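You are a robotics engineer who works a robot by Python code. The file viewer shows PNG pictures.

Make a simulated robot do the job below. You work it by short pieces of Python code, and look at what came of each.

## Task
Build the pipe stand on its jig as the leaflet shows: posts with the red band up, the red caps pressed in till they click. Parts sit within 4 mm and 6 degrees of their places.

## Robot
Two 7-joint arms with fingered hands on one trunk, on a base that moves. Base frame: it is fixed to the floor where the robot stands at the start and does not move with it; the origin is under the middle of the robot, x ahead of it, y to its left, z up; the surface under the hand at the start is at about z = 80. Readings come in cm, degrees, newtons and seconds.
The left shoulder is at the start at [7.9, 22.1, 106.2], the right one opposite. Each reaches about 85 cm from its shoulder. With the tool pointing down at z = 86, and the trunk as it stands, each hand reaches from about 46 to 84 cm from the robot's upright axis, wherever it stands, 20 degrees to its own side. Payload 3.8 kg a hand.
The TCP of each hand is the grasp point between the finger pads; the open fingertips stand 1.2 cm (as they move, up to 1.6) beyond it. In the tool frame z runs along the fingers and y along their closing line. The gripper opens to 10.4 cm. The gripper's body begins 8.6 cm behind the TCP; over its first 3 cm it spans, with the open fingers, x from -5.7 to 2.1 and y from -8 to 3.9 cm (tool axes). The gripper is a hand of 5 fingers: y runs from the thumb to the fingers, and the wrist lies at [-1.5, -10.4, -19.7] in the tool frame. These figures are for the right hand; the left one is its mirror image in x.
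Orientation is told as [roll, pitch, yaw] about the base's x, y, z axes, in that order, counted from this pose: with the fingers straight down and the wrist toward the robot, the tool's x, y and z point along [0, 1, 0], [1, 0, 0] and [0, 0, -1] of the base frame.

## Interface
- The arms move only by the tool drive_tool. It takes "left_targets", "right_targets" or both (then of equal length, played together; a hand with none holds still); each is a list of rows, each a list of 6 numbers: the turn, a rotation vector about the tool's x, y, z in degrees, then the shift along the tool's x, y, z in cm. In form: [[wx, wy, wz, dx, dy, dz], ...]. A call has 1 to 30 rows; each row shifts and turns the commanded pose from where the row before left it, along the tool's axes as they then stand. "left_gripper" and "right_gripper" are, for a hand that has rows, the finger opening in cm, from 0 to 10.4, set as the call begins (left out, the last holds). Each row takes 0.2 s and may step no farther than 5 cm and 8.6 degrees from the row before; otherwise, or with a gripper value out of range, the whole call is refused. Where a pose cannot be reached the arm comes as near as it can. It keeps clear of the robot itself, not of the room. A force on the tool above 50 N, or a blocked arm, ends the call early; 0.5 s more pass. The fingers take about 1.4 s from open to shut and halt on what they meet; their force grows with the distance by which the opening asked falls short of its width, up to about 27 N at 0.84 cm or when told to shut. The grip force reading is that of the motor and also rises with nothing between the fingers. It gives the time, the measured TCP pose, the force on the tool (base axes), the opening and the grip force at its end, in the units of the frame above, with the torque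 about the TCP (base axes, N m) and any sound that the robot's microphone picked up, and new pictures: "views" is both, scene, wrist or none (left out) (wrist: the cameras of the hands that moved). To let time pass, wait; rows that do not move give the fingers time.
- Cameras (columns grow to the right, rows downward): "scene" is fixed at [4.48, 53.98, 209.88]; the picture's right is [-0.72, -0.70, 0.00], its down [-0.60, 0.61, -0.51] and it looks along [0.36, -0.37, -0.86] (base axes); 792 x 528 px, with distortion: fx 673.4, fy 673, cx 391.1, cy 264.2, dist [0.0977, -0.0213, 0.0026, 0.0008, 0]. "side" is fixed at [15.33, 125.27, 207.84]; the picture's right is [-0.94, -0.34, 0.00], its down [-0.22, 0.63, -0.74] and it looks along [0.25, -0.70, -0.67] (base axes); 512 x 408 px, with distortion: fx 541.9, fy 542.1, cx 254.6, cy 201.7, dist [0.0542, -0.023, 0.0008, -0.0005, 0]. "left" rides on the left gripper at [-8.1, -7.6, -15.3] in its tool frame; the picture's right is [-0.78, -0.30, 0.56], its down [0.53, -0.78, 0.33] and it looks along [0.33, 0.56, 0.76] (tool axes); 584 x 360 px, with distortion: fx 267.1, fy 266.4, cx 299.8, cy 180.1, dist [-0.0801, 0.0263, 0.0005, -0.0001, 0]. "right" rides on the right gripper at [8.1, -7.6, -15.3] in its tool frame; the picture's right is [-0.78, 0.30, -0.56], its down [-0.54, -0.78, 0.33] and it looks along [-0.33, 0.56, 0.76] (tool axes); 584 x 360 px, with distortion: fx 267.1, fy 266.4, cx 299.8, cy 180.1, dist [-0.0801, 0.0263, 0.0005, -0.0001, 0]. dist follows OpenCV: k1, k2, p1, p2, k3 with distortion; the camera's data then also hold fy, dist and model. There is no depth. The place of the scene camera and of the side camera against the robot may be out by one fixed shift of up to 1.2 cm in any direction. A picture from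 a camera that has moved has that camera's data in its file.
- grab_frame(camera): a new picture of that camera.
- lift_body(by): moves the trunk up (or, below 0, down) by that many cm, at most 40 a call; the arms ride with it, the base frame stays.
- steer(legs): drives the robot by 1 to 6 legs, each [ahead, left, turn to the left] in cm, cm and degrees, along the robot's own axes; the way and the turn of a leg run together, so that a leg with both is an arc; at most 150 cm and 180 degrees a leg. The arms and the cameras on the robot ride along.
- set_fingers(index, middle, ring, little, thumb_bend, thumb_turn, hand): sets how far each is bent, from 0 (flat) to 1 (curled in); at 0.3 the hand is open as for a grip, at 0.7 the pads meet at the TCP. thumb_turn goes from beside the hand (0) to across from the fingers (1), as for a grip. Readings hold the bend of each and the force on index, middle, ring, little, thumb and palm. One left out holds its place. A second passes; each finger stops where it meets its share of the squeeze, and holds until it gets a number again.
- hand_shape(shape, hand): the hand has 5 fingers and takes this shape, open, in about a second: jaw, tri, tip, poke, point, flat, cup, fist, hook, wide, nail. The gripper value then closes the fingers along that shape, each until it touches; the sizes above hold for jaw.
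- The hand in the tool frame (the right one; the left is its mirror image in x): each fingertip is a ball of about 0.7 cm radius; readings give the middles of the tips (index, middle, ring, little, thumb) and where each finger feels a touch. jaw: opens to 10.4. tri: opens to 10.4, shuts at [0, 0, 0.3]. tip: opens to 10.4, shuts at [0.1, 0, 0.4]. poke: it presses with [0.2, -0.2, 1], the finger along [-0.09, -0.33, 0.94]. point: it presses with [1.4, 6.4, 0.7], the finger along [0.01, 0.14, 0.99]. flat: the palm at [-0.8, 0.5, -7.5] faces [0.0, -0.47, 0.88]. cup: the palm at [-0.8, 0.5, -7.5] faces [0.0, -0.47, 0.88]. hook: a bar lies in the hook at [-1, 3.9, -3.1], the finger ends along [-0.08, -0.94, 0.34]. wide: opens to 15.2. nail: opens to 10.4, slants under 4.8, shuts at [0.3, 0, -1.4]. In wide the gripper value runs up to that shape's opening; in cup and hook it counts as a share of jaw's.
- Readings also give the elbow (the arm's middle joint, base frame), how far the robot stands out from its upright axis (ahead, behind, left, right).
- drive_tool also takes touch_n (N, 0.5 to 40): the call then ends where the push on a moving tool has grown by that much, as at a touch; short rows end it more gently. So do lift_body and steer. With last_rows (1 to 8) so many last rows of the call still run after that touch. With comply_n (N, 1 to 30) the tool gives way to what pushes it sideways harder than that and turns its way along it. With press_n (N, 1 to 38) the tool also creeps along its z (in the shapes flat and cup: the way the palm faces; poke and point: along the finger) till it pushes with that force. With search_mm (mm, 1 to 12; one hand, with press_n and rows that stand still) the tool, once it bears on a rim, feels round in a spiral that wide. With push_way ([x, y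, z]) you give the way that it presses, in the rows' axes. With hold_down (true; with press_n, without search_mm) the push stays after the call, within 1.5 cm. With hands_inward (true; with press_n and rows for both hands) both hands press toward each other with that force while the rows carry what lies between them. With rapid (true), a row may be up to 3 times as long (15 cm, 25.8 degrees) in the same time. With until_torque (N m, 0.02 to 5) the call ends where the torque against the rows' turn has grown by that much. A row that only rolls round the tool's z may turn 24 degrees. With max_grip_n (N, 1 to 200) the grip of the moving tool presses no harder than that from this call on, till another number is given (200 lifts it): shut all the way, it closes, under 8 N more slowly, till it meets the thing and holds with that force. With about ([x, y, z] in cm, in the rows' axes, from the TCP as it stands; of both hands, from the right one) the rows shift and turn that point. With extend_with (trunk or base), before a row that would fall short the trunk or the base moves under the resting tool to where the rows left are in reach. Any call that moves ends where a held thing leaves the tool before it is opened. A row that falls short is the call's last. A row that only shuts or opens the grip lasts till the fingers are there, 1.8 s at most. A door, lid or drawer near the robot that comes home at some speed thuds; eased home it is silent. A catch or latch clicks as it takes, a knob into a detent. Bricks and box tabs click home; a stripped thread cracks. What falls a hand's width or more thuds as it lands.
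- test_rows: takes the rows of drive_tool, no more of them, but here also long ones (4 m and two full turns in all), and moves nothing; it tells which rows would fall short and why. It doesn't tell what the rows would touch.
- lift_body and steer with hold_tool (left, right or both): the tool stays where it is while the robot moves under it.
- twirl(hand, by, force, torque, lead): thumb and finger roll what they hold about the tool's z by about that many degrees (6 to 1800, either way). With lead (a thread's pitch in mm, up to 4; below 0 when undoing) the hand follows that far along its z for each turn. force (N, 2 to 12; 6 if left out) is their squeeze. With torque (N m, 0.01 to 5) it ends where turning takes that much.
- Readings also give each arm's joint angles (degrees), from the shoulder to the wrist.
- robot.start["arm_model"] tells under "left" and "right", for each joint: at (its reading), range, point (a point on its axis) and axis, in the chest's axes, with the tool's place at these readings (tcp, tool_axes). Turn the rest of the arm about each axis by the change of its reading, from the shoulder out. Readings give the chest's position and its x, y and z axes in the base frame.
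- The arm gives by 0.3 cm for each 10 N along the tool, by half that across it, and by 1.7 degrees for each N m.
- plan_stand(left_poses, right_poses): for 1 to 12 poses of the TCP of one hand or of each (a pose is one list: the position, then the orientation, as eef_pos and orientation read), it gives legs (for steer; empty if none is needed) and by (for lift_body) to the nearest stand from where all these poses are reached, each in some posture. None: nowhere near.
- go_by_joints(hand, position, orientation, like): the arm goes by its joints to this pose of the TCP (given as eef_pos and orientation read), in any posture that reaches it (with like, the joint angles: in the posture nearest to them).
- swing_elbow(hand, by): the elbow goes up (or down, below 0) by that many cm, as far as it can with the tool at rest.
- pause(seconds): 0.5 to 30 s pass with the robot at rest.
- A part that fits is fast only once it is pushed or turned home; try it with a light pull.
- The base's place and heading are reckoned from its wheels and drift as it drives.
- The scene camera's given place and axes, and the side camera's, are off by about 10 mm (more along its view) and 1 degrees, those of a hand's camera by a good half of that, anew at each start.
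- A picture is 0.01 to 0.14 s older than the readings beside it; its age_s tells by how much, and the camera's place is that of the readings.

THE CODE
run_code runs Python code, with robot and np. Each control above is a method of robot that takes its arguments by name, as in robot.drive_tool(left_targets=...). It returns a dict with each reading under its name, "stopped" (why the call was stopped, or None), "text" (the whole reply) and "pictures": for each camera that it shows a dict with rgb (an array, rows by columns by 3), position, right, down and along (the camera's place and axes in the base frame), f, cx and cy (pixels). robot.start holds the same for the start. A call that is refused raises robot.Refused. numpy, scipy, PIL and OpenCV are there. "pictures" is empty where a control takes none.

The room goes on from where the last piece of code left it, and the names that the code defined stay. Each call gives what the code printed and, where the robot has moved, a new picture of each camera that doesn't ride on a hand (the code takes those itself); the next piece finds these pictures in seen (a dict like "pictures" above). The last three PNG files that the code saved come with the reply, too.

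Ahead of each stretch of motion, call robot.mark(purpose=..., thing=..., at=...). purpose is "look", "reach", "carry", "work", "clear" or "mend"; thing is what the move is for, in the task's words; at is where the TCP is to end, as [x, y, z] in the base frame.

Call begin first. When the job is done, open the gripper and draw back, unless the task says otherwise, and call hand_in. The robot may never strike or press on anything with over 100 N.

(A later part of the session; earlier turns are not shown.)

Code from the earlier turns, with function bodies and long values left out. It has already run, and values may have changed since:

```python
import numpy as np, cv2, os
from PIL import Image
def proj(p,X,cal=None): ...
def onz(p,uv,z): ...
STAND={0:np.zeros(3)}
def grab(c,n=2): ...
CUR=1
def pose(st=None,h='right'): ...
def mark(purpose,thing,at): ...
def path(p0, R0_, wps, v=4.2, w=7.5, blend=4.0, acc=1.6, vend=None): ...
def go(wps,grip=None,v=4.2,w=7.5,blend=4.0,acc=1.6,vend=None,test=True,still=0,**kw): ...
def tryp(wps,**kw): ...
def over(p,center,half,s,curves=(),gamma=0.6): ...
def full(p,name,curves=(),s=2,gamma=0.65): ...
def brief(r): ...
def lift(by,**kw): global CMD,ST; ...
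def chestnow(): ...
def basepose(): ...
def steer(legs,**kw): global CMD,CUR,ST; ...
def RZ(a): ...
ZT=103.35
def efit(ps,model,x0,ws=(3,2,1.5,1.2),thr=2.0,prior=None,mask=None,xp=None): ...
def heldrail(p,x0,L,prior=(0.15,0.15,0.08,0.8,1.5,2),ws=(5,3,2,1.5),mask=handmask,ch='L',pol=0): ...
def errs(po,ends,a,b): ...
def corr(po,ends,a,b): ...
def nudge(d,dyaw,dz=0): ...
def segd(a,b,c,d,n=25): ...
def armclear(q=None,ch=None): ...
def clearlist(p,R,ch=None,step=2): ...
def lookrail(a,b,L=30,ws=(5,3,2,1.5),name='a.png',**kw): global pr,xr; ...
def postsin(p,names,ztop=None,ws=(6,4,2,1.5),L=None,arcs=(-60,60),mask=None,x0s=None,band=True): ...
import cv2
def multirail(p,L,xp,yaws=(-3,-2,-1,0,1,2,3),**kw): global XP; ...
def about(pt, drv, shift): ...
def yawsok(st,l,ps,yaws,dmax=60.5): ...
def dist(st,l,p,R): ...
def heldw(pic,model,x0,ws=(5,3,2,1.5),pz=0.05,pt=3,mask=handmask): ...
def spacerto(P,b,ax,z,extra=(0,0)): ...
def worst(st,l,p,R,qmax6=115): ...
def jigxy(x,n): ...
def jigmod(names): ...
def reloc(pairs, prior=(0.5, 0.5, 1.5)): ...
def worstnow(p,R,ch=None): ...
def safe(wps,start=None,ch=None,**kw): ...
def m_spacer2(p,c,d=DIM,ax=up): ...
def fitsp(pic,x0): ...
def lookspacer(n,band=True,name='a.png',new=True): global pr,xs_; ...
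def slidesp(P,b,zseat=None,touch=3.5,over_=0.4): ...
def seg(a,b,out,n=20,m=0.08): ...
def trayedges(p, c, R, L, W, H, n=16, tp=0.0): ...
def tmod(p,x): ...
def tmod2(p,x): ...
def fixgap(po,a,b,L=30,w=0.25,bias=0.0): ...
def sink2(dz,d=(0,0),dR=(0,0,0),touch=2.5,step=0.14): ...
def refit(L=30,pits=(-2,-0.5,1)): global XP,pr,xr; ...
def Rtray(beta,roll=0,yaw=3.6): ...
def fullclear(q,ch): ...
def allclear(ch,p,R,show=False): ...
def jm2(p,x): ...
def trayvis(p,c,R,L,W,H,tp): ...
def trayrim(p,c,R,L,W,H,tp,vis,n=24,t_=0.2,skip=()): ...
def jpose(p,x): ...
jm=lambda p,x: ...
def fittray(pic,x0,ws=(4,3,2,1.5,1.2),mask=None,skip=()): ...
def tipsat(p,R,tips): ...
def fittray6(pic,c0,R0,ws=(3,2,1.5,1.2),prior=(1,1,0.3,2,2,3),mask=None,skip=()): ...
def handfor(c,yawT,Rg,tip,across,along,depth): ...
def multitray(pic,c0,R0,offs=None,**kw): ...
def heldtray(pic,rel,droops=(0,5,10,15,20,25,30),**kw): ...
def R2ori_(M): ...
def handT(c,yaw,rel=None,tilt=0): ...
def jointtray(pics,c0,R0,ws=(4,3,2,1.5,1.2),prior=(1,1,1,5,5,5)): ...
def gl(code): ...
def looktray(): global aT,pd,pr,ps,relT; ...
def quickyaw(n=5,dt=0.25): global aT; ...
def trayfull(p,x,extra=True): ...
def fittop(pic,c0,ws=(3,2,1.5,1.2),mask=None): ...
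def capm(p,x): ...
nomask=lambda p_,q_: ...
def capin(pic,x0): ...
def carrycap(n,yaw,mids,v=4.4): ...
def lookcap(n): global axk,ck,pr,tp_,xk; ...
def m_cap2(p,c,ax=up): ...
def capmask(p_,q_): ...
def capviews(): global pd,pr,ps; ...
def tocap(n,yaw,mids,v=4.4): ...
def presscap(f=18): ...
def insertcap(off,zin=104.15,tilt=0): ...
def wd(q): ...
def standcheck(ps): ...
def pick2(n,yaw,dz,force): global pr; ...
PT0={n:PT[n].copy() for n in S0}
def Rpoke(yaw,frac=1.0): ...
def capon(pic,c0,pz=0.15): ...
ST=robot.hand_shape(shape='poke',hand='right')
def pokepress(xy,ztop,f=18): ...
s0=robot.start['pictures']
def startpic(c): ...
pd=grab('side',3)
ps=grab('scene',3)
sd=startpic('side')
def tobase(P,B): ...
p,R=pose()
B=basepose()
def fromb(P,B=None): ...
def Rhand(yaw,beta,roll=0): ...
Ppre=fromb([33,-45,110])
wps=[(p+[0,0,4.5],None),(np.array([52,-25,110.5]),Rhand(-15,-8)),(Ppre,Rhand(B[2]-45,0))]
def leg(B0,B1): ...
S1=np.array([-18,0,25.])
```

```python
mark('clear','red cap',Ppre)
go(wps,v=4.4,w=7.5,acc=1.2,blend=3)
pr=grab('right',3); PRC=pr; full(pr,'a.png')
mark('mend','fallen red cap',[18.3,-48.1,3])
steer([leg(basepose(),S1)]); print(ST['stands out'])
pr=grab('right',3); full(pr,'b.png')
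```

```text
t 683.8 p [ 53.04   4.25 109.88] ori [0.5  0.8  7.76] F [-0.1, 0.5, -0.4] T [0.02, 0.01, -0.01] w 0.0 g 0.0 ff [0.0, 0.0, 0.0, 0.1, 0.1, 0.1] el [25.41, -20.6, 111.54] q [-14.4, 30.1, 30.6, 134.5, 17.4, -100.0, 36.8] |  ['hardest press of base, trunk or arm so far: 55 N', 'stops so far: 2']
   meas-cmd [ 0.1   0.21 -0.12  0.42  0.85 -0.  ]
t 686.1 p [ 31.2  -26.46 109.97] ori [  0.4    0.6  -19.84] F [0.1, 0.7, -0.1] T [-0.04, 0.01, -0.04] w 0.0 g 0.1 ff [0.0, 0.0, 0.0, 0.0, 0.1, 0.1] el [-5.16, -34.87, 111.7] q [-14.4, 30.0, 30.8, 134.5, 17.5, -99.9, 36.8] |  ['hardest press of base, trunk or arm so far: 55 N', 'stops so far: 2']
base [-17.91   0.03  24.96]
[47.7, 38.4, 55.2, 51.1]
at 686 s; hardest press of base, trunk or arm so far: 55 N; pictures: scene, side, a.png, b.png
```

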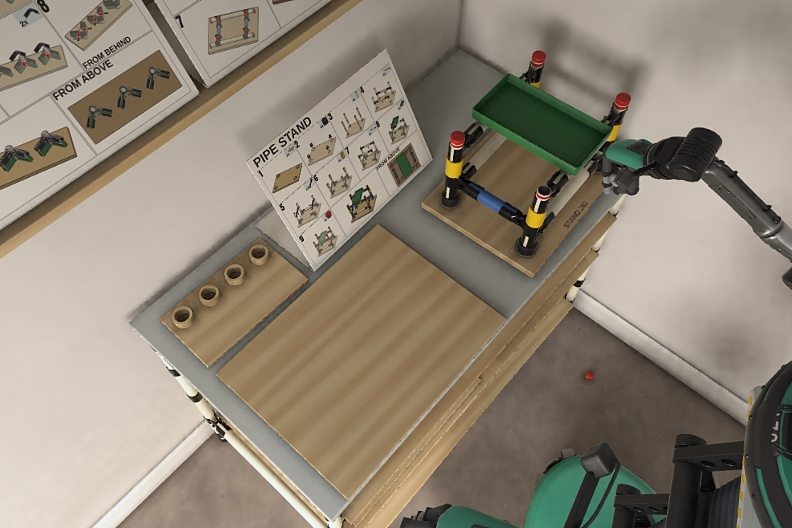

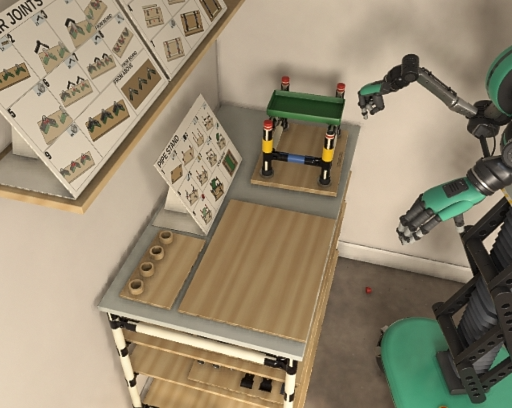

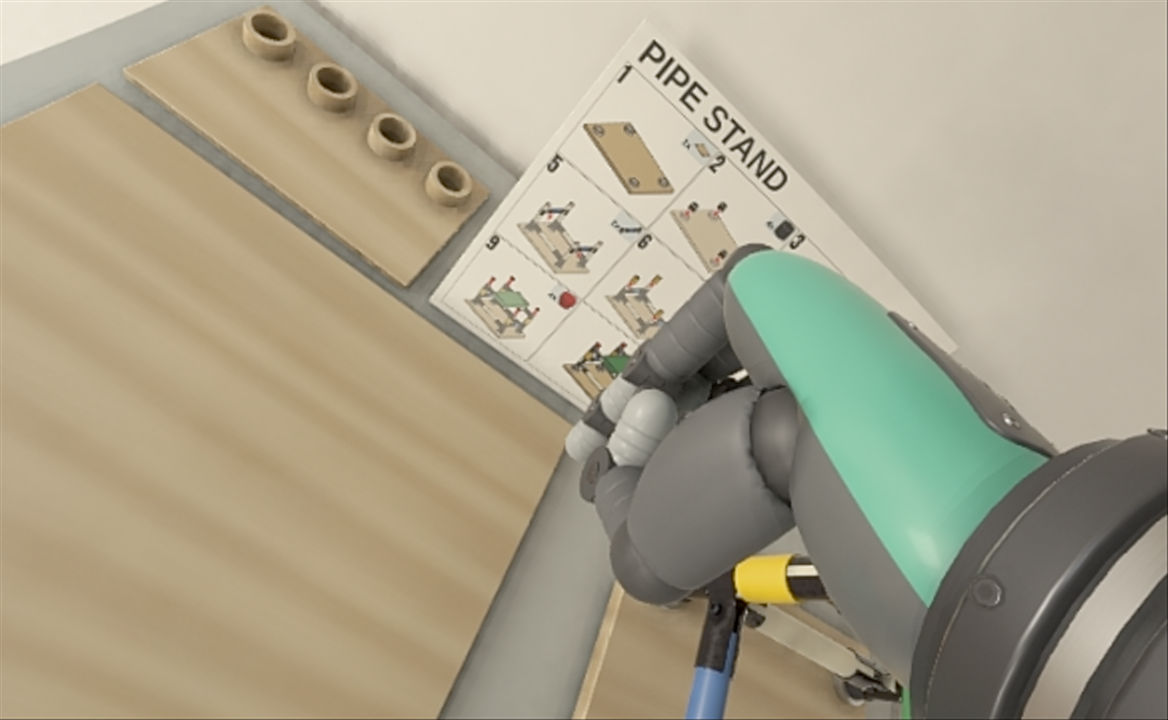

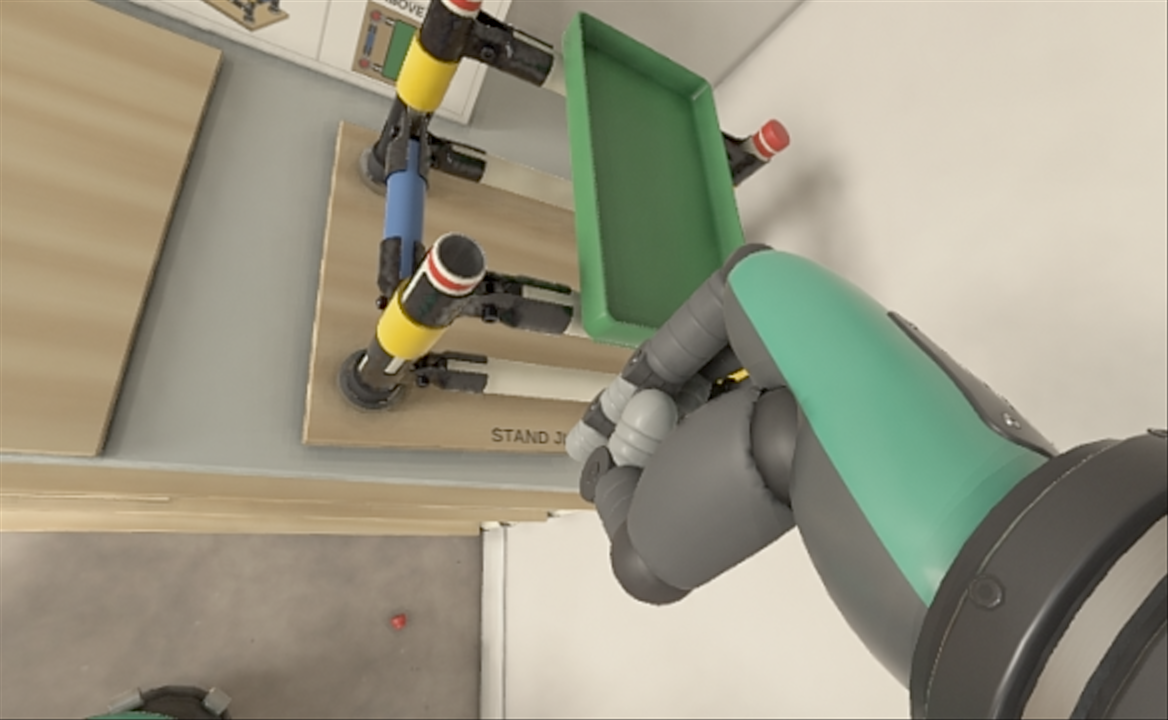

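```python
PRD=pr
c1,_=fittop(pr,onz(pr,np.array([461,258.])/2,ZT)); print(c1,efit.q)
c2=capon(pr,onz(pr,np.array([773,134.])/2,104.4),0.02)
c3=onz(pr,np.array([398.5,621.5])/2,1.4); print(c3)
ps=grab('scene',4); standcheck(ps)
def redblob(pic,uv,r=8):
    a_=pic['rgb'].astype(float); x0,y0=int(uv[0]),int(uv[1]); s_=a_[y0-r:y0+r+1,x0-r:x0+r+1]
    w_=np.clip(s_[...,0]-(s_[...,1]+s_[...,2])/2-25,0,None); yy,xx=np.mgrid[y0-r:y0+r+1,x0-r:x0+r+1]
    return np.array([(w_*xx).sum(),(w_*yy).sum()])/w_.sum()
pd=grab('side',4)
for pic,uv in ((ps,(588,376)),(pd,(368,290)),(pr,(199,311))): print(pic['cam'],onz(pic,redblob(pic,uv),1.4))
```

```text
[ 41.49 -22.49 103.35] (47, 60, 0.2)
 capon [ 65.67 -49.68 104.4 ] (20, 48, 0.33)
[ 19.07 -48.12   1.4 ]
SFL [0.04 0.1 ] (26, 26, 0.11)
SFR [-0.25  0.03] (26, 26, 0.11)
SNL [-0.04  0.15] (17, 26, 0.13)
SNR [-0.07  0.07] (26, 26, 0.1)
scene [ 18.34 -48.39   1.4 ]
side [ 18.23 -48.22   1.4 ]
right [ 19.05 -48.08   1.4 ]
at 686 s; hardest press of base, trunk or arm so far: 55 N; pictures: none, as the robot has not moved
```

```python
reloc([(c1,np.r_[PT0['SNL'][:2]+[-0.04,0.12],ZT]),(c2,np.r_[PT0['SFR'][:2]+[-0.25,0.03],ZT])])
pr['stand']=CUR; print(onz(pr,redblob(pr,(199,311)),1.4))
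CAPF=np.array([18.35,-48.35,1.4])
B=basepose(); p,R=pose(); ch=chestnow(); print(ch[1], tobase(p,B))
TIPF=np.array([0,8.0,-0.9])
Rh=Rhand(B[2]-62,40)
Phang=fromb([13,-35,54])-Rh@TIPF
wps=[(fromb([25,-43,104]),Rhand(B[2]-50,3)),(fromb([17,-38,85]),Rhand(B[2]-58,20)),(Phang,Rh)]
print(Phang,tobase(Phang,B)); print(tryp(wps,v=4.2,w=7,acc=1.0,blend=5))
for q in path(p,R,wps,4.2,7,5,1.0,None)[::2]: print(q[0].round(0),allclear(ch,*q))
print(allclear(ch,Phang,Rh,True))
```

```text
reloc [-17.91   0.03  24.96] -> [-18.08  -0.13  24.45] res [ 0.07 -0.05 -0.06  0.05]
[ 18.44 -48.57   1.4 ]
[-20.74  -1.29 135.86] [ 33.34 -44.74 109.97]
[  2.92 -22.53  58.45] [  9.85 -29.08  58.45]
18 every row is in reach
every row is in reach
right fingertips at the last pose, as now bent (base frame): [[2.8, -21.6, 58.2], [4.3, -24.3, 62.3], [3.5, -25.7, 63.2], [3.0, -26.8, 63.8], [5.0, -22.9, 61.8]]
[ 30. -27. 109.] d29.1 n31 min[28.8 27.9 35.5 11. ] max29.5
[ 26. -28. 107.] d26.8 n31 min[29.9 28.3 40.  12.2] max29.9
[ 21. -29. 101.] d26.0 n32 min[29.7 28.1 43.6 13.2] max29.7
[ 17. -28.  94.] d29.2 n27 min[28.  26.4 37.9 11.1] max28.0
[ 14. -28.  86.] d33.7 n26 min[26.6 25.9 32.9 11.8] max27.5
[ 11. -26.  79.] d39.4 n30 min[26.9 26.7 31.3 13.1] max28.3
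[  8. -25.  71.] d45.7 n32 min[27.3 27.8 28.5 15.8] max29.4
[  5. -24.  64.] d52.5 n37 min[27.5 28.9 26.1 20. ] max30.5
[  3. -23.  59.] d56.8 n47 min[26.7 29.7 24.  23.9] max31.4
    [  34   31 -145   56  -18   -8 -146] [  9 -27 113] [27.3 30.  24.6 32. ]
    [  27   37 -125   56   21   -9  159] [  7 -30 113] [29.2 30.  26.8 28.9]
    [  20   40 -111   56   37  -11  132] [  6 -32 113] [30.8 30.  28.7 27.2]
    [ 12  41 -95  56  44 -15 114] [  4 -33 112] [31.5 30.  30.8 26. ]
    [  5  41 -80  56  46 -18 101] [  1 -34 112] [31.6 30.  33.1 25.2]
    [ -3  39 -64  56  45 -22  90] [ -1 -35 112] [31.6 30.  35.3 24.9]
    [ -9  36 -50  56  43 -26  81] [ -3 -34 111] [31.6 30.  37.4 25.1]
    [-14  32 -37  56  39 -29  72] [ -6 -34 110] [31.6 30.  39.4 25.8]
    [-17  27 -25  56  36 -33  64] [ -8 -33 110] [31.6 30.  41.2 27. ]
    [-19  21 -13  56  31 -35  56] [-10 -31 109] [31.6 30.  42.6 28.6]
    [-20  15  -3  56  27 -38  48] [-11 -30 108] [31.6 30.  43.8 30.6]
    [-20   9   8  56  22 -40  41] [-12 -27 108] [31.6 30.  44.6 32.8]
    [-19   4  18  56  17 -42  33] [-13 -25 107] [31.6 30.  45.  35. ]
    [-16  -2  28  56  12 -43  26] [-13 -23 107] [31.6 30.  45.1 35. ]
    [-13  -7  39  56   6 -44  18] [-13 -20 107] [31.6 30.  44.8 35. ]
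    [ -9 -11  50  56   1 -44  10] [-12 -18 107] [31.6 30.  44.1 35. ]
    [ -4 -14  62  56  -4 -44   3] [-10 -16 107] [31.6 30.  43.1 35. ]
    [  2 -16  74  56 -10 -44  -5] [ -9 -14 107] [31.6 30.  41.7 35. ]
    [  8 -17  86  56 -15 -42 -12] [ -7 -13 107] [31.6 30.  40.  35. ]
    [ 14 -17  98  56 -20 -41 -20] [ -4 -12 108] [31.6 30.  38.1 35. ]
    [ 20 -16 110  56 -25 -39 -27] [ -2 -11 108] [31.6 30.  36.  35. ]
    [ 25 -13 122  56 -30 -36 -35] [  0 -11 109] [31.6 30.  33.8 35. ]
    [ 30 -10 134  56 -34 -34 -43] [  3 -12 110] [31.4 30.  31.5 35. ]
    [ 34  -5 145  56 -38 -30 -51] [  5 -13 110] [31.  30.  29.4 35. ]
d57.7 n47 min[27.3 30.  24.6 24.9] max31.6
at 686 s; hardest press of base, trunk or arm so far: 55 N; pictures: scene, side
```

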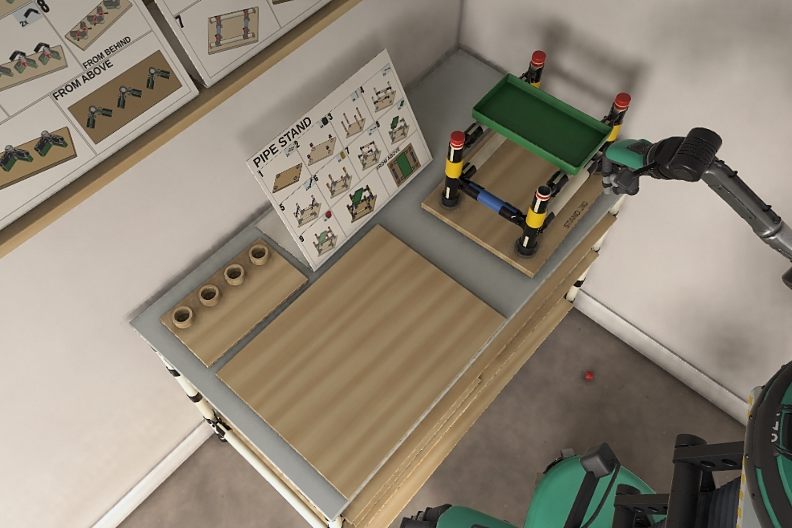

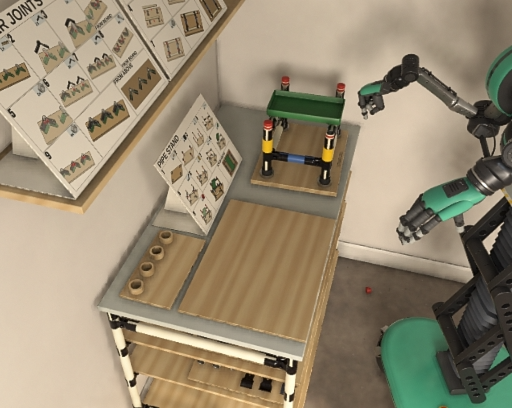

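```python
Phang=fromb([19.5,-33.5,53.5])-Rh@TIPF
wps=[(fromb([25,-43,104]),Rhand(B[2]-50,3)),(fromb([19,-37,85]),Rhand(B[2]-58,20)),(Phang,Rh)]
print(allclear(ch,Phang,Rh))
mark('mend','fallen red cap',Phang)
go(wps,v=4.2,w=7,acc=1.0,blend=5)
ST=robot.hand_shape(shape='flat',hand='right'); brief(ST); print(ST['right_bend'],ST['right_fingertips'],ST['stands out'])
pr=grab('right',3); full(pr,'a.png')
```

```text
d59.3 n48 min[25.  24.7 23.9 28.8] max26.3
t 690.1 p [  8.03 -18.41  57.96] ori [  0.    40.3  -37.75] F [0.3, -0.3, 0.9] T [0.02, 0.02, -0.01] w 0.0 g 0.0 ff [0.0, 0.0, 0.0, 0.1, 0.0, 0.1] el [-6.78, -25.7, 107.11] q [-9.3, 12.9, -3.8, 47.0, 23.7, -40.2, 49.4] |  ['hardest press of base, trunk or arm so far: 55 N', 'stops so far: 2']
   meas-cmd [-0.18  0.06  0.01  0.19  0.23 -0.2 ]
t 691.0 p [  8.06 -18.41  57.99] ori [ -0.    40.2  -37.55] F [-0.2, -0.1, -0.5] T [-0.01, 0.0, -0.01] w 0.0 g 0.1 ff [0.0, 0.0, 0.0, 0.0, 0.1, 0.0] el [-6.78, -25.7, 107.11] q [-9.3, 12.9, -3.7, 47.2, 23.6, -40.3, 49.4] |  ['hardest press of base, trunk or arm so far: 55 N', 'stops so far: 2']
[0.0, 0.02, 0.05, 0.17, 0.76, 0.16] [[1.0, 9.52, -2.27], [-1.1, 10.36, -1.71], [-3.18, 9.18, -1.87], [-5.74, 6.57, -2.72], [4.36, 5.34, -4.76]] [47.8, 38.4, 55.2, 37.7]
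at 691 s; hardest press of base, trunk or arm so far: 55 N; pictures: scene, side, a.png
```

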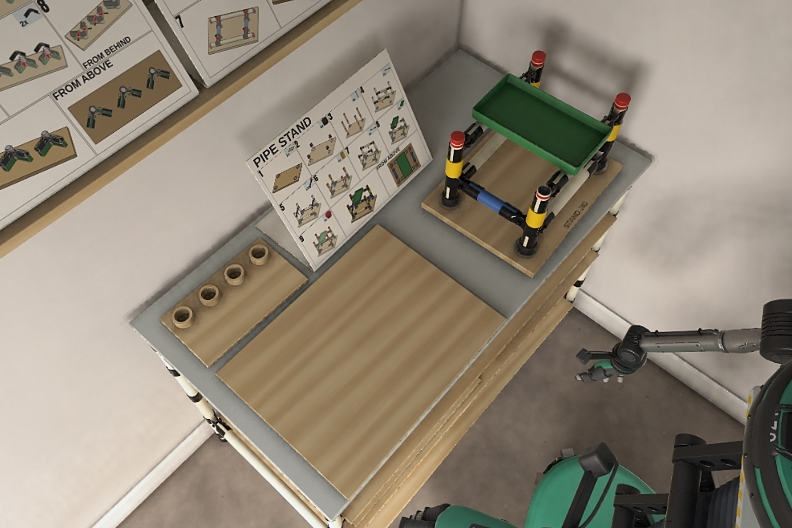

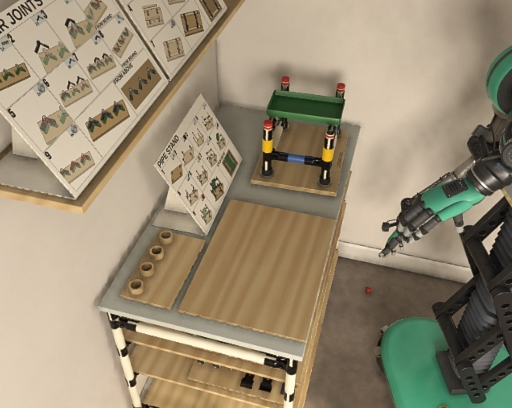

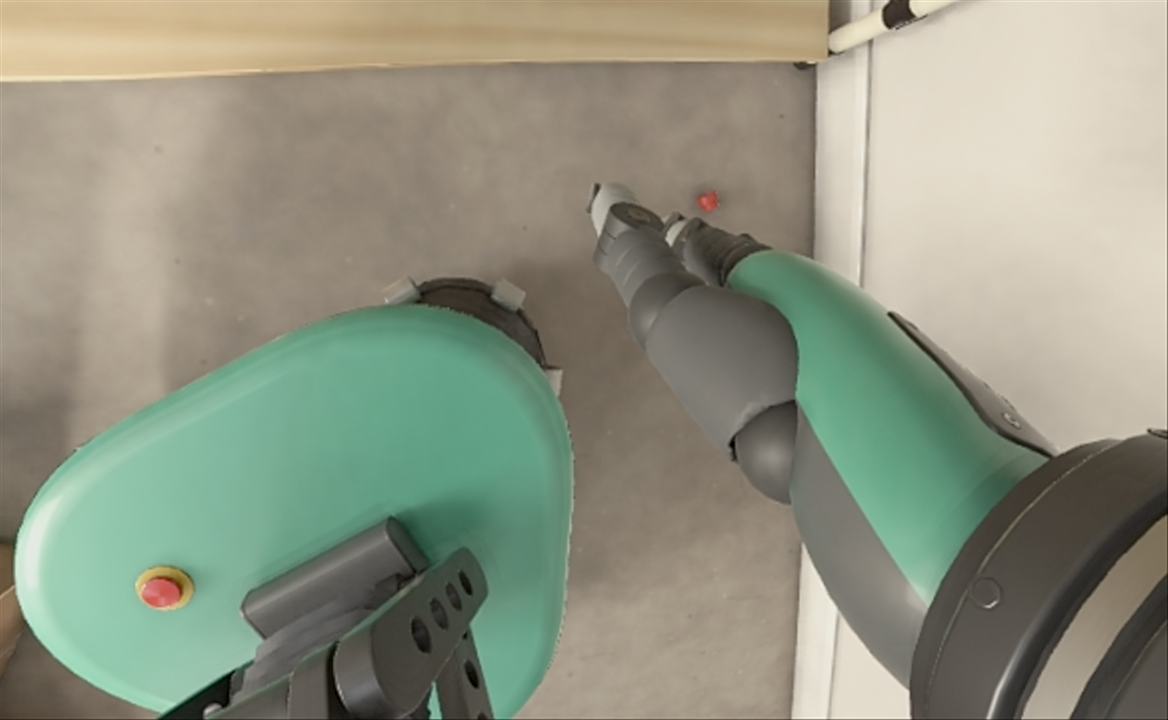

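```python
B=basepose()
for z in (14,18,22,26):
    P_=[tobase(onz(pr,np.array(uv)/2,z),B)[:2] for uv in [(250,352),(330,316),(400,305),(470,316),(530,355),(565,415),(573,470),(566,600)]]
    print(z,[ (round(np.hypot(*q),1),int(np.degrees(np.arctan2(q[1],q[0])))) for q in P_])
for z in (6,10):
    P_=[tobase(onz(pr,np.array(uv)/2,z),B)[:2] for uv in [(385,295),(410,277),(460,278),(502,279),(526,293),(545,355),(562,370)]]
    print('wheel',z,[ (round(np.hypot(*q),1),int(np.degrees(np.arctan2(q[1],q[0])))) for q in P_])
print(onz(pr,redblob(pr,(354,100),10),1.4))
Image.fromarray(over(pr,(354,100),14,25,[np.array([CAPF+[t,0,0] for t in np.linspace(-3,3,13)]),np.array([CAPF+[0,t,0] for t in np.linspace(0,3,7)])],0.6)).save('a.png')
```

```text
14 [(np.float64(22.9), 0), (np.float64(24.5), -23), (np.float64(26.1), -39), (np.float64(27.6), -55), (np.float64(27.9), -72), (np.float64(27.0), -91), (np.float64(25.8), -107), (np.float64(29.3), -148)]
18 [(np.float64(23.2), -5), (np.float64(25.1), -25), (np.float64(26.8), -40), (np.float64(28.2), -54), (np.float64(28.3), -70), (np.float64(27.0), -87), (np.float64(25.4), -102), (np.float64(27.0), -143)]
22 [(np.float64(23.6), -9), (np.float64(25.7), -27), (np.float64(27.5), -40), (np.float64(28.8), -54), (np.float64(28.7), -68), (np.float64(27.2), -83), (np.float64(25.2), -97), (np.float64(24.9), -137)]
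26 [(np.float64(24.0), -13), (np.float64(26.5), -29), (np.float64(28.2), -41), (np.float64(29.4), -53), (np.float64(29.2), -66), (np.float64(27.4), -80), (np.float64(25.1), -92), (np.float64(23.2), -131)]
wheel 6 [(np.float64(25.8), -33), (np.float64(28.4), -39), (np.float64(30.2), -50), (np.float64(32.6), -59), (np.float64(32.9), -65), (np.float64(28.8), -79), (np.float64(29.5), -85)]
wheel 10 [(np.float64(26.3), -34), (np.float64(28.9), -39), (np.float64(30.6), -50), (np.float64(32.8), -58), (np.float64(33.0), -64), (np.float64(29.0), -77), (np.float64(29.5), -83)]
[ 18.52 -48.67   1.4 ]
at 691 s; hardest press of base, trunk or arm so far: 55 N; pictures: a.png
```

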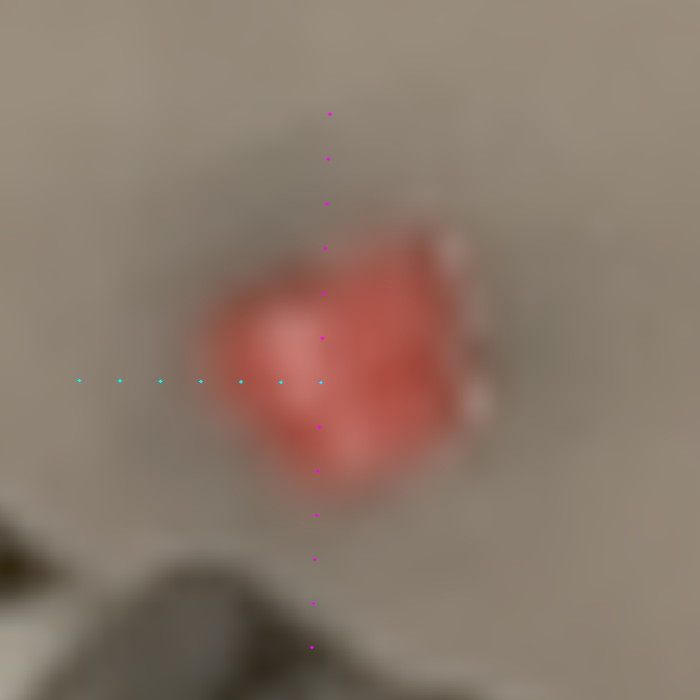

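```python
CAPF=np.array([18.5,-48.6,1.4])
h_=basepose()[2]; S2=np.r_[(CAPF-RZ(h_)@np.array([18.4,-32.2,0]))[:2],h_]; print(S2)
mark('mend','fallen red cap',CAPF+[0,0,5])
steer([leg(basepose(),S2)]); print(ST['stands out'])
pr=grab('right',3); full(pr,'a.png'); print(proj(pr,CAPF))
```

```text
[-11.58 -26.9   24.45]
t 694.0 p [ 14.96 -46.34  58.05] ori [ -0.    40.1  -37.65] F [-0.6, 0.0, 0.4] T [-0.01, 0.05, 0.02] w 9.59 g 0.0 ff [0.0, 0.0, 0.0, 0.0, 0.0, 0.1] el [-0.92, -53.39, 107.08] q [-9.4, 12.9, -3.7, 47.2, 23.6, -40.3, 49.5] |  ['hardest press of base, trunk or arm so far: 55 N', 'stops so far: 2']
base [-11.27 -27.91  24.75]
[47.8, 37.1, 55.2, 38.2]
[257.56 126.68]
at 694 s; hardest press of base, trunk or arm so far: 55 N; pictures: scene, side, a.png
```

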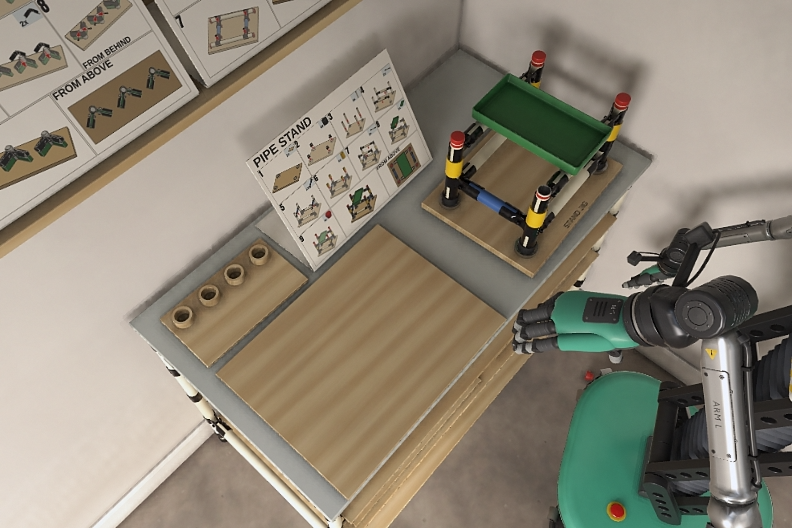

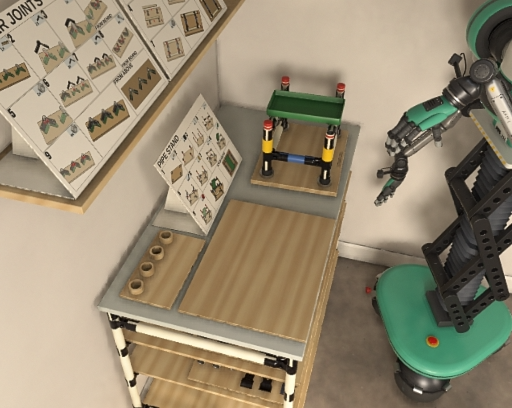

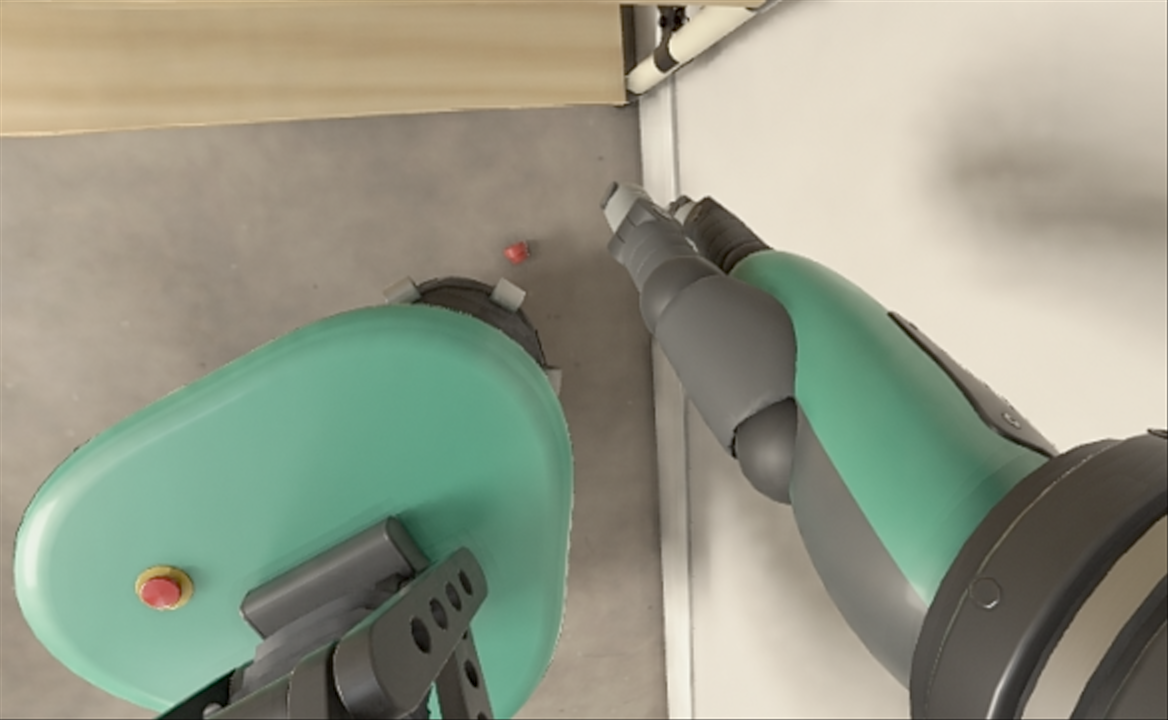

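```python
lift(-30)
print(ST['chest axes'],ST['stands out'],pose(h='left')[0],ST['left_orientation'],ST['left_joint angles'])
pr=grab('right',3); full(pr,'a.png')
p,R=pose(); print(np.array(ST['right_fingertips'])@R.T+p)
```

```text
t 698.3 p [ 15.06 -46.3   28.01] ori [ -0.1   40.1  -37.65] F [-0.5, -0.2, 0.7] T [0.05, 0.0, 0.01] w 9.59 g 0.1 ff [0.0, 0.0, 0.0, 0.0, 0.1, 0.0] el [-2.23, -52.27, 76.51] q [-10.7, 8.3, 7.0, 66.0, 19.5, -43.3, 44.9] |  ['hardest press of base, trunk or arm so far: 55 N', 'stops so far: 2']
chest [-6.62, -25.09, 104.5] [-12.8, 32.9]
[[0.8845, 0.3745, -0.2784], [-0.3899, 0.9209, -0.0001], [0.2563, 0.1086, 0.9605]] [47.8, 37.1, 57.2, 38.2] [ 14.6   12.56 100.15] [0.0, 0.0, 22.9] [59.6, 69.2, -0.6, 139.8, 80.8, -109.6, 49.4]
[[ 22.9  -50.75  23.67]
 [ 21.81 -52.86  22.71]
 [ 20.25 -54.48  23.46]
 [ 18.25 -55.61  25.88]
 [ 23.21 -47.69  27.97]]
at 698 s; hardest press of base, trunk or arm so far: 55 N; pictures: scene, side, a.png
```

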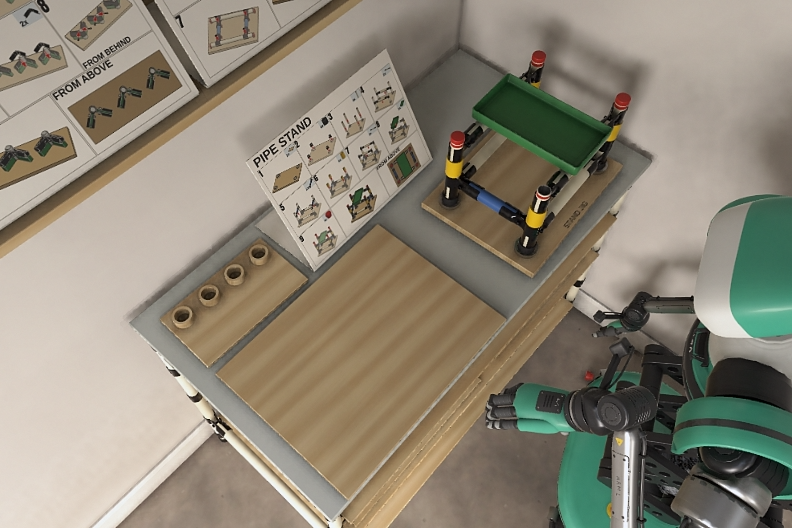

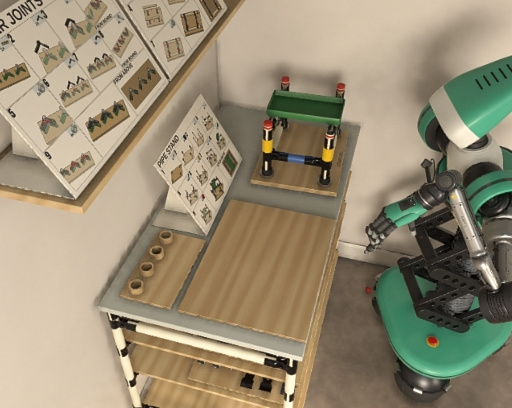

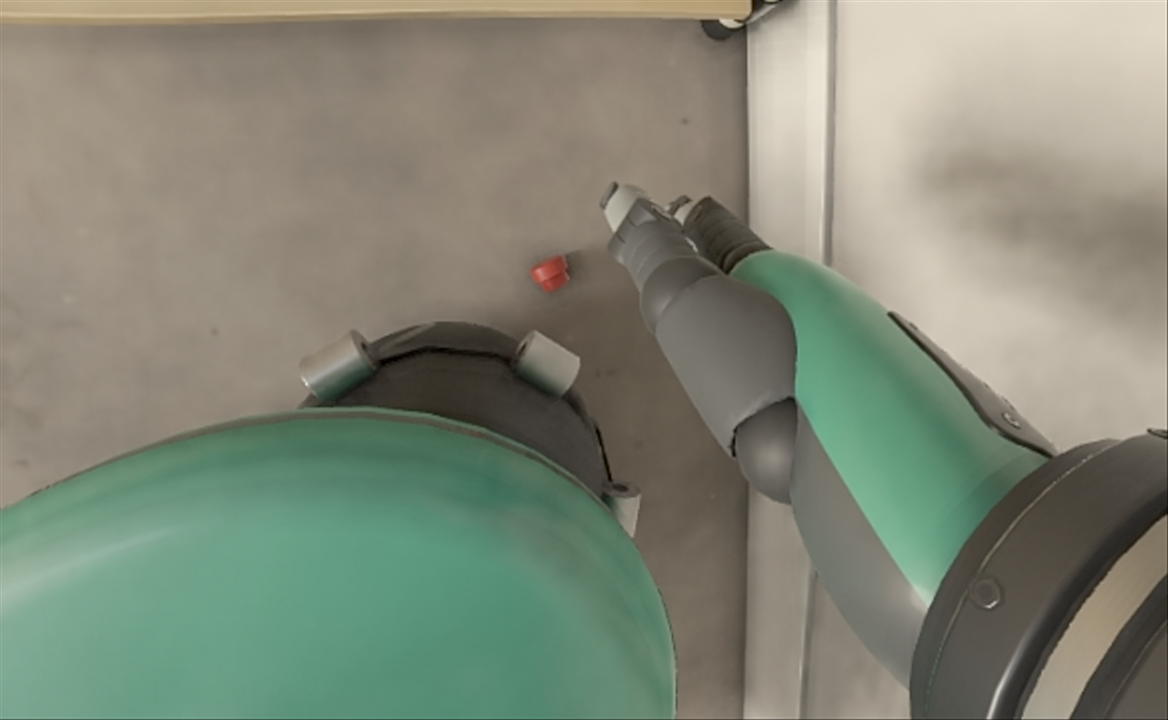

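```python
lift(-12.8)
print(ST['chest axes'],ST['stands out'],pose(h='left')[0],ST['left_orientation'],ST['left_joint angles'])
pr=grab('right',3); full(pr,'a.png')
p,R=pose(); print(np.array(ST['right_fingertips'])@R.T+p)
ch=chestnow(); SH=ch[0]@[3.96,-22.11,0.02]+ch[1]; print('shoulder',SH,tobase(SH,basepose()))
```

```text
t 700.4 p [ 14.98 -46.43  15.27] ori [ -0.1   40.   -37.65] F [-0.1, -0.6, 0.4] T [0.01, 0.02, -0.01] w 9.59 g 0.0 ff [0.1, 0.0, 0.1, 0.1, 0.1, 0.0] el [-2.94, -50.9, 63.01] q [-10.0, 4.5, 12.4, 80.5, 20.0, -44.7, 40.6] |  ['hardest press of base, trunk or arm so far: 55 N', 'stops so far: 2']
chest [-0.52, -22.38, 89.14] [0.0, 45.6]
[[0.7923, 0.3356, -0.5095], [-0.39, 0.9208, 0.0], [0.4692, 0.1987, 0.8605]] [47.7, 37.1, 58.3, 38.3] [14.44 12.58 87.51] [0.0, 0.1, 23.0] [69.4, 82.9, 16.8, 143.1, 100.9, -106.9, 53.8]
[[ 22.82 -50.88  10.95]
 [ 21.75 -52.99   9.99]
 [ 20.18 -54.61  10.74]
 [ 18.17 -55.74  13.16]
 [ 23.13 -47.81  15.24]]
shoulder [ 11.86 -41.68  87.14] [ 15.22 -22.24  87.14]
at 700 s; hardest press of base, trunk or arm so far: 55 N; pictures: scene, side, a.png
```

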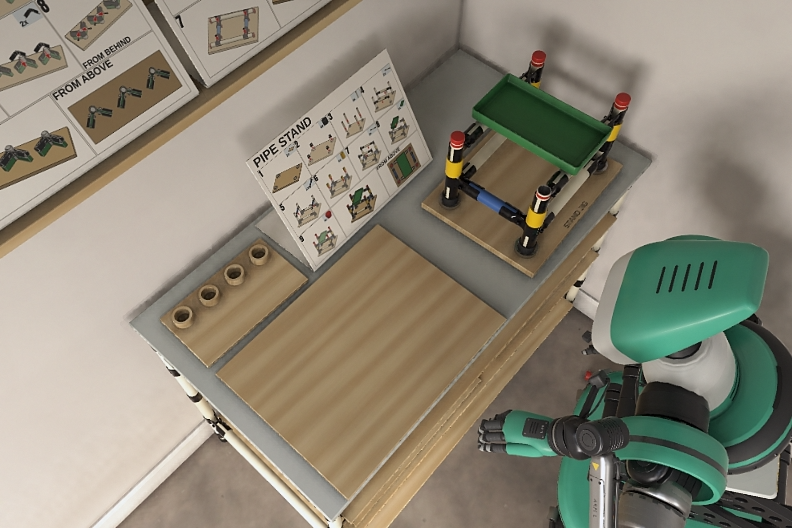

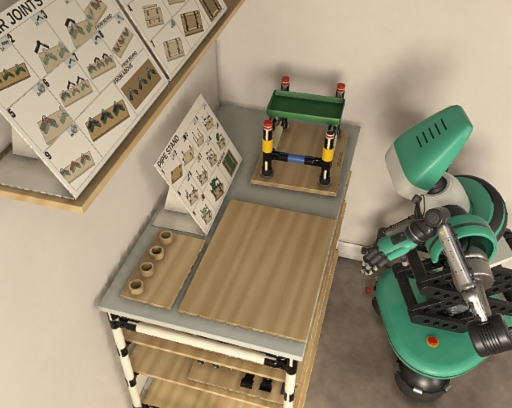

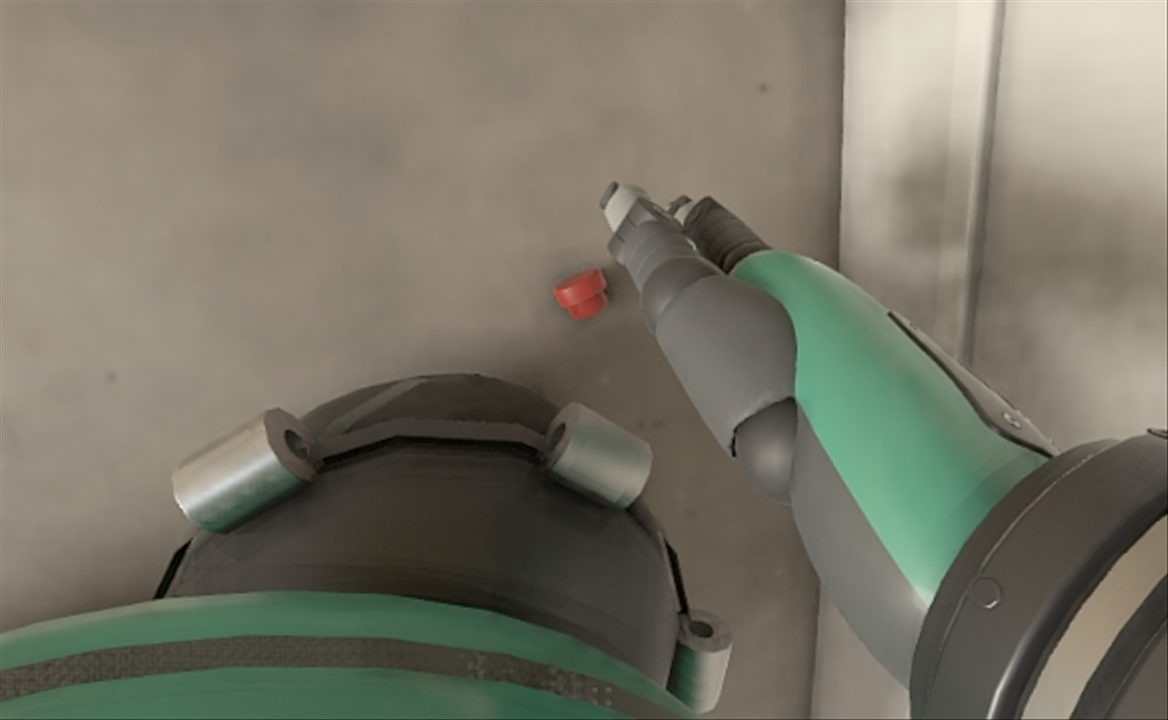

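```python
from scipy.optimize import minimize
def capcirc(x,RS=1.08,LS=0.98):
    c_=np.array(x[:3]); yw,el=np.radians(x[3]),np.radians(x[4]); a_=np.array([np.cos(yw)*np.cos(el),np.sin(yw)*np.cos(el),np.sin(el)])
    e1=np.cross(a_,[0,0,1.]) if abs(a_[2])<0.99 else np.cross(a_,[1.,0,0]); e1/=np.linalg.norm(e1); e2=np.cross(a_,e1); t_=np.linspace(0,2*np.pi,40,endpoint=False)
    cir=lambda s_,r_:c_+s_*a_+r_*(np.cos(t_)[:,None]*e1+np.sin(t_)[:,None]*e2)
    # c_ is the middle of the head's underside; a_ points from stem to head
    return [cir(1.12,1.36),cir(1.0,1.45),cir(0,1.45)],[cir(0,RS),cir(-LS+0.15,RS),cir(-LS,RS-0.12)],a_
def capsil(pic,x,box,S=8,**kw):
    x0,y0,n=box; m=np.zeros((n*S,n*S),np.uint8); hd,st,_=capcirc(x,**kw)
    for part in (hd,st):
        q_=(proj(pic,np.vstack(part))-[x0,y0]+0.5)*S-0.5
        cv2.fillConvexPoly(m,cv2.convexHull((q_*16).astype(np.int32)),255,cv2.LINE_AA,4)
    return cv2.GaussianBlur(cv2.resize(m.astype(np.float32)/255,(n,n),interpolation=cv2.INTER_AREA),(0,0),0.6)
def redmask(pic,box):
    x0,y0,n=box; s_=pic['rgb'][y0:y0+n,x0:x0+n].astype(float); r_=(s_[...,0]-s_[...,1])/(s_[...,0]+s_[...,1]+10)
    return np.clip((r_-0.07)/0.24,0,1)
def fitcapfloor(pics,x0,free=(0,1,3,4),n=60,valid=None,**kw):
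    boxes=[tuple((proj(q,np.array(x0[:3]))-n/2).round().astype(int))+(n,) for q in pics]; Ms=[redmask(q,b_) for q,b_ in zip(pics,boxes)]
    def mk(y_):
        x=np.array(x0,float); x[list(free)]=y_; return x
    f=lambda y_:sum(((capsil(q,mk(y_),b_,**kw)-M)**2).sum() for q,b_,M in zip(pics,boxes,Ms))
    y0=np.array(x0,float)[list(free)]; st=np.array([0.3,0.3,0.3,8,8])[list(free)]
    s_=minimize(f,y0,method='Nelder-Mead',options=dict(initial_simplex=np.vstack([y0,y0+np.diag(st)]),xatol=0.005,fatol=0.01,maxiter=600))
    return mk(s_.x),s_.fun
pr=grab('right',4); PRF1=pr
c0_=onz(pr,redblob(pr,(291,147),20),1.45); print(c0_)
for kw in (dict(),dict(RS=1.0,LS=1.1),dict(RS=0.95,LS=1.2),dict(RS=1.0,LS=1.3)):
    xF,fv=fitcapfloor([pr],np.r_[c0_,20,0],**kw); print(kw,xF,fv)
hd,st,aF=capcirc(xF,**kw)
Image.fromarray(over(pr,xF[:3],26,14,hd+st,0.6)).save('a.png')
```

```text
[ 18.49 -48.72   1.45]
{} [ 18.35 -48.97   1.45  24.72  10.67] 22.308782126077947
{'RS': 1.0, 'LS': 1.1} [ 18.37 -48.95   1.45  24.06   8.44] 27.667508109423537
{'RS': 0.95, 'LS': 1.2} [ 18.39 -48.94   1.45  24.37   8.2 ] 34.029702460584744
{'RS': 1.0, 'LS': 1.3} [ 18.47 -48.91   1.45  24.58   2.09] 36.12940801504931
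at 700 s; hardest press of base, trunk or arm so far: 55 N; pictures: a.png
```

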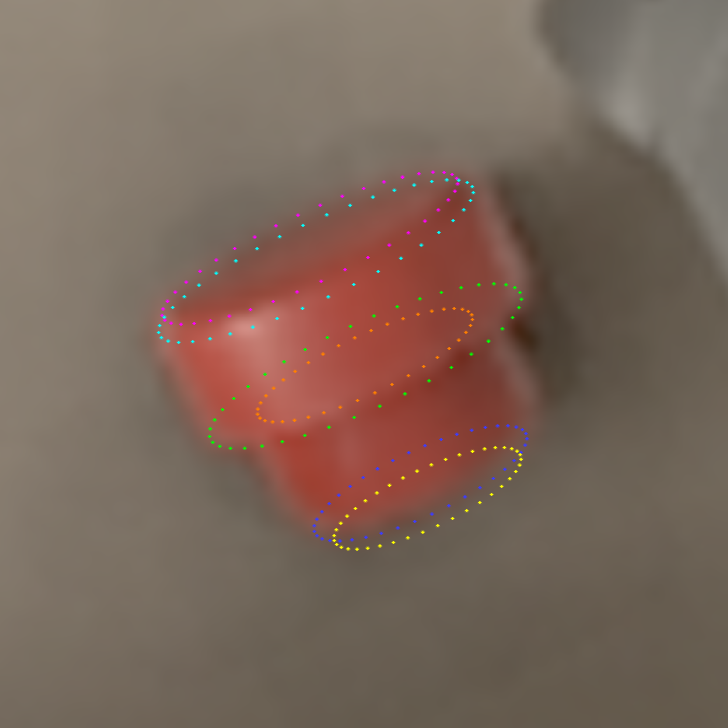

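```python
for kw in (dict(RS=1.12,LS=1.0),dict(RS=1.18,LS=1.0),dict(RS=1.18,LS=0.9),dict(RS=1.15,LS=1.08)):
    xF,fv=fitcapfloor([pr],np.r_[18.35,-48.97,1.43,24,10],**kw); print(kw,xF,fv)
print(ST['right_bend'],ST['right_fingertips'])
ST=robot.set_fingers(index=0.02,middle=0.33,ring=0.03,little=0.05,thumb_bend=0.95,hand='right'); CMD=None; brief(ST); print(ST['right_bend'],ST['right_fingertips'])
pr=grab('right',3); full(pr,'a.png')
```

```text
{'RS': 1.12, 'LS': 1.0} [ 18.37 -48.96   1.43  24.69   8.36] 20.15287064720347
{'RS': 1.18, 'LS': 1.0} [ 18.39 -48.95   1.43  24.73   7.15] 17.695887131575237
{'RS': 1.18, 'LS': 0.9} [ 18.34 -48.97   1.43  25.22  10.51] 18.91720254694294
{'RS': 1.15, 'LS': 1.08} [ 18.42 -48.94   1.43  24.51   5.06] 19.17968716161448
[0.01, 0.0, 0.0, 0.0, 0.7, 0.0] [[1.26, 9.62, -2.43], [-1.07, 10.57, -1.97], [-3.31, 9.89, -2.38], [-5.43, 7.65, -3.65], [3.87, 5.61, -4.68]]
t 701.7 p [ 14.93 -46.39  15.23] ori [ -0.2   40.   -37.65] F [-0.3, 0.1, -0.1] T [-0.01, -0.02, -0.01] w 5.63 g 0.1 ff [0.0, 0.0, 0.0, 0.0, 0.1, 0.0] el [-2.94, -50.9, 63.01] q [-10.0, 4.5, 12.3, 80.6, 19.9, -44.7, 40.6] |  ['hardest press of base, trunk or arm so far: 55 N', 'stops so far: 2']
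[0.02, 0.23, 0.03, 0.05, 0.96, 0.05] [[1.15, 9.42, -2.17], [-1.08, 7.09, 0.47], [-3.24, 9.47, -2.12], [-5.37, 7.32, -3.29], [5.04, 4.31, -5.15]]
at 702 s; hardest press of base, trunk or arm so far: 55 N; pictures: scene, side, a.png
```

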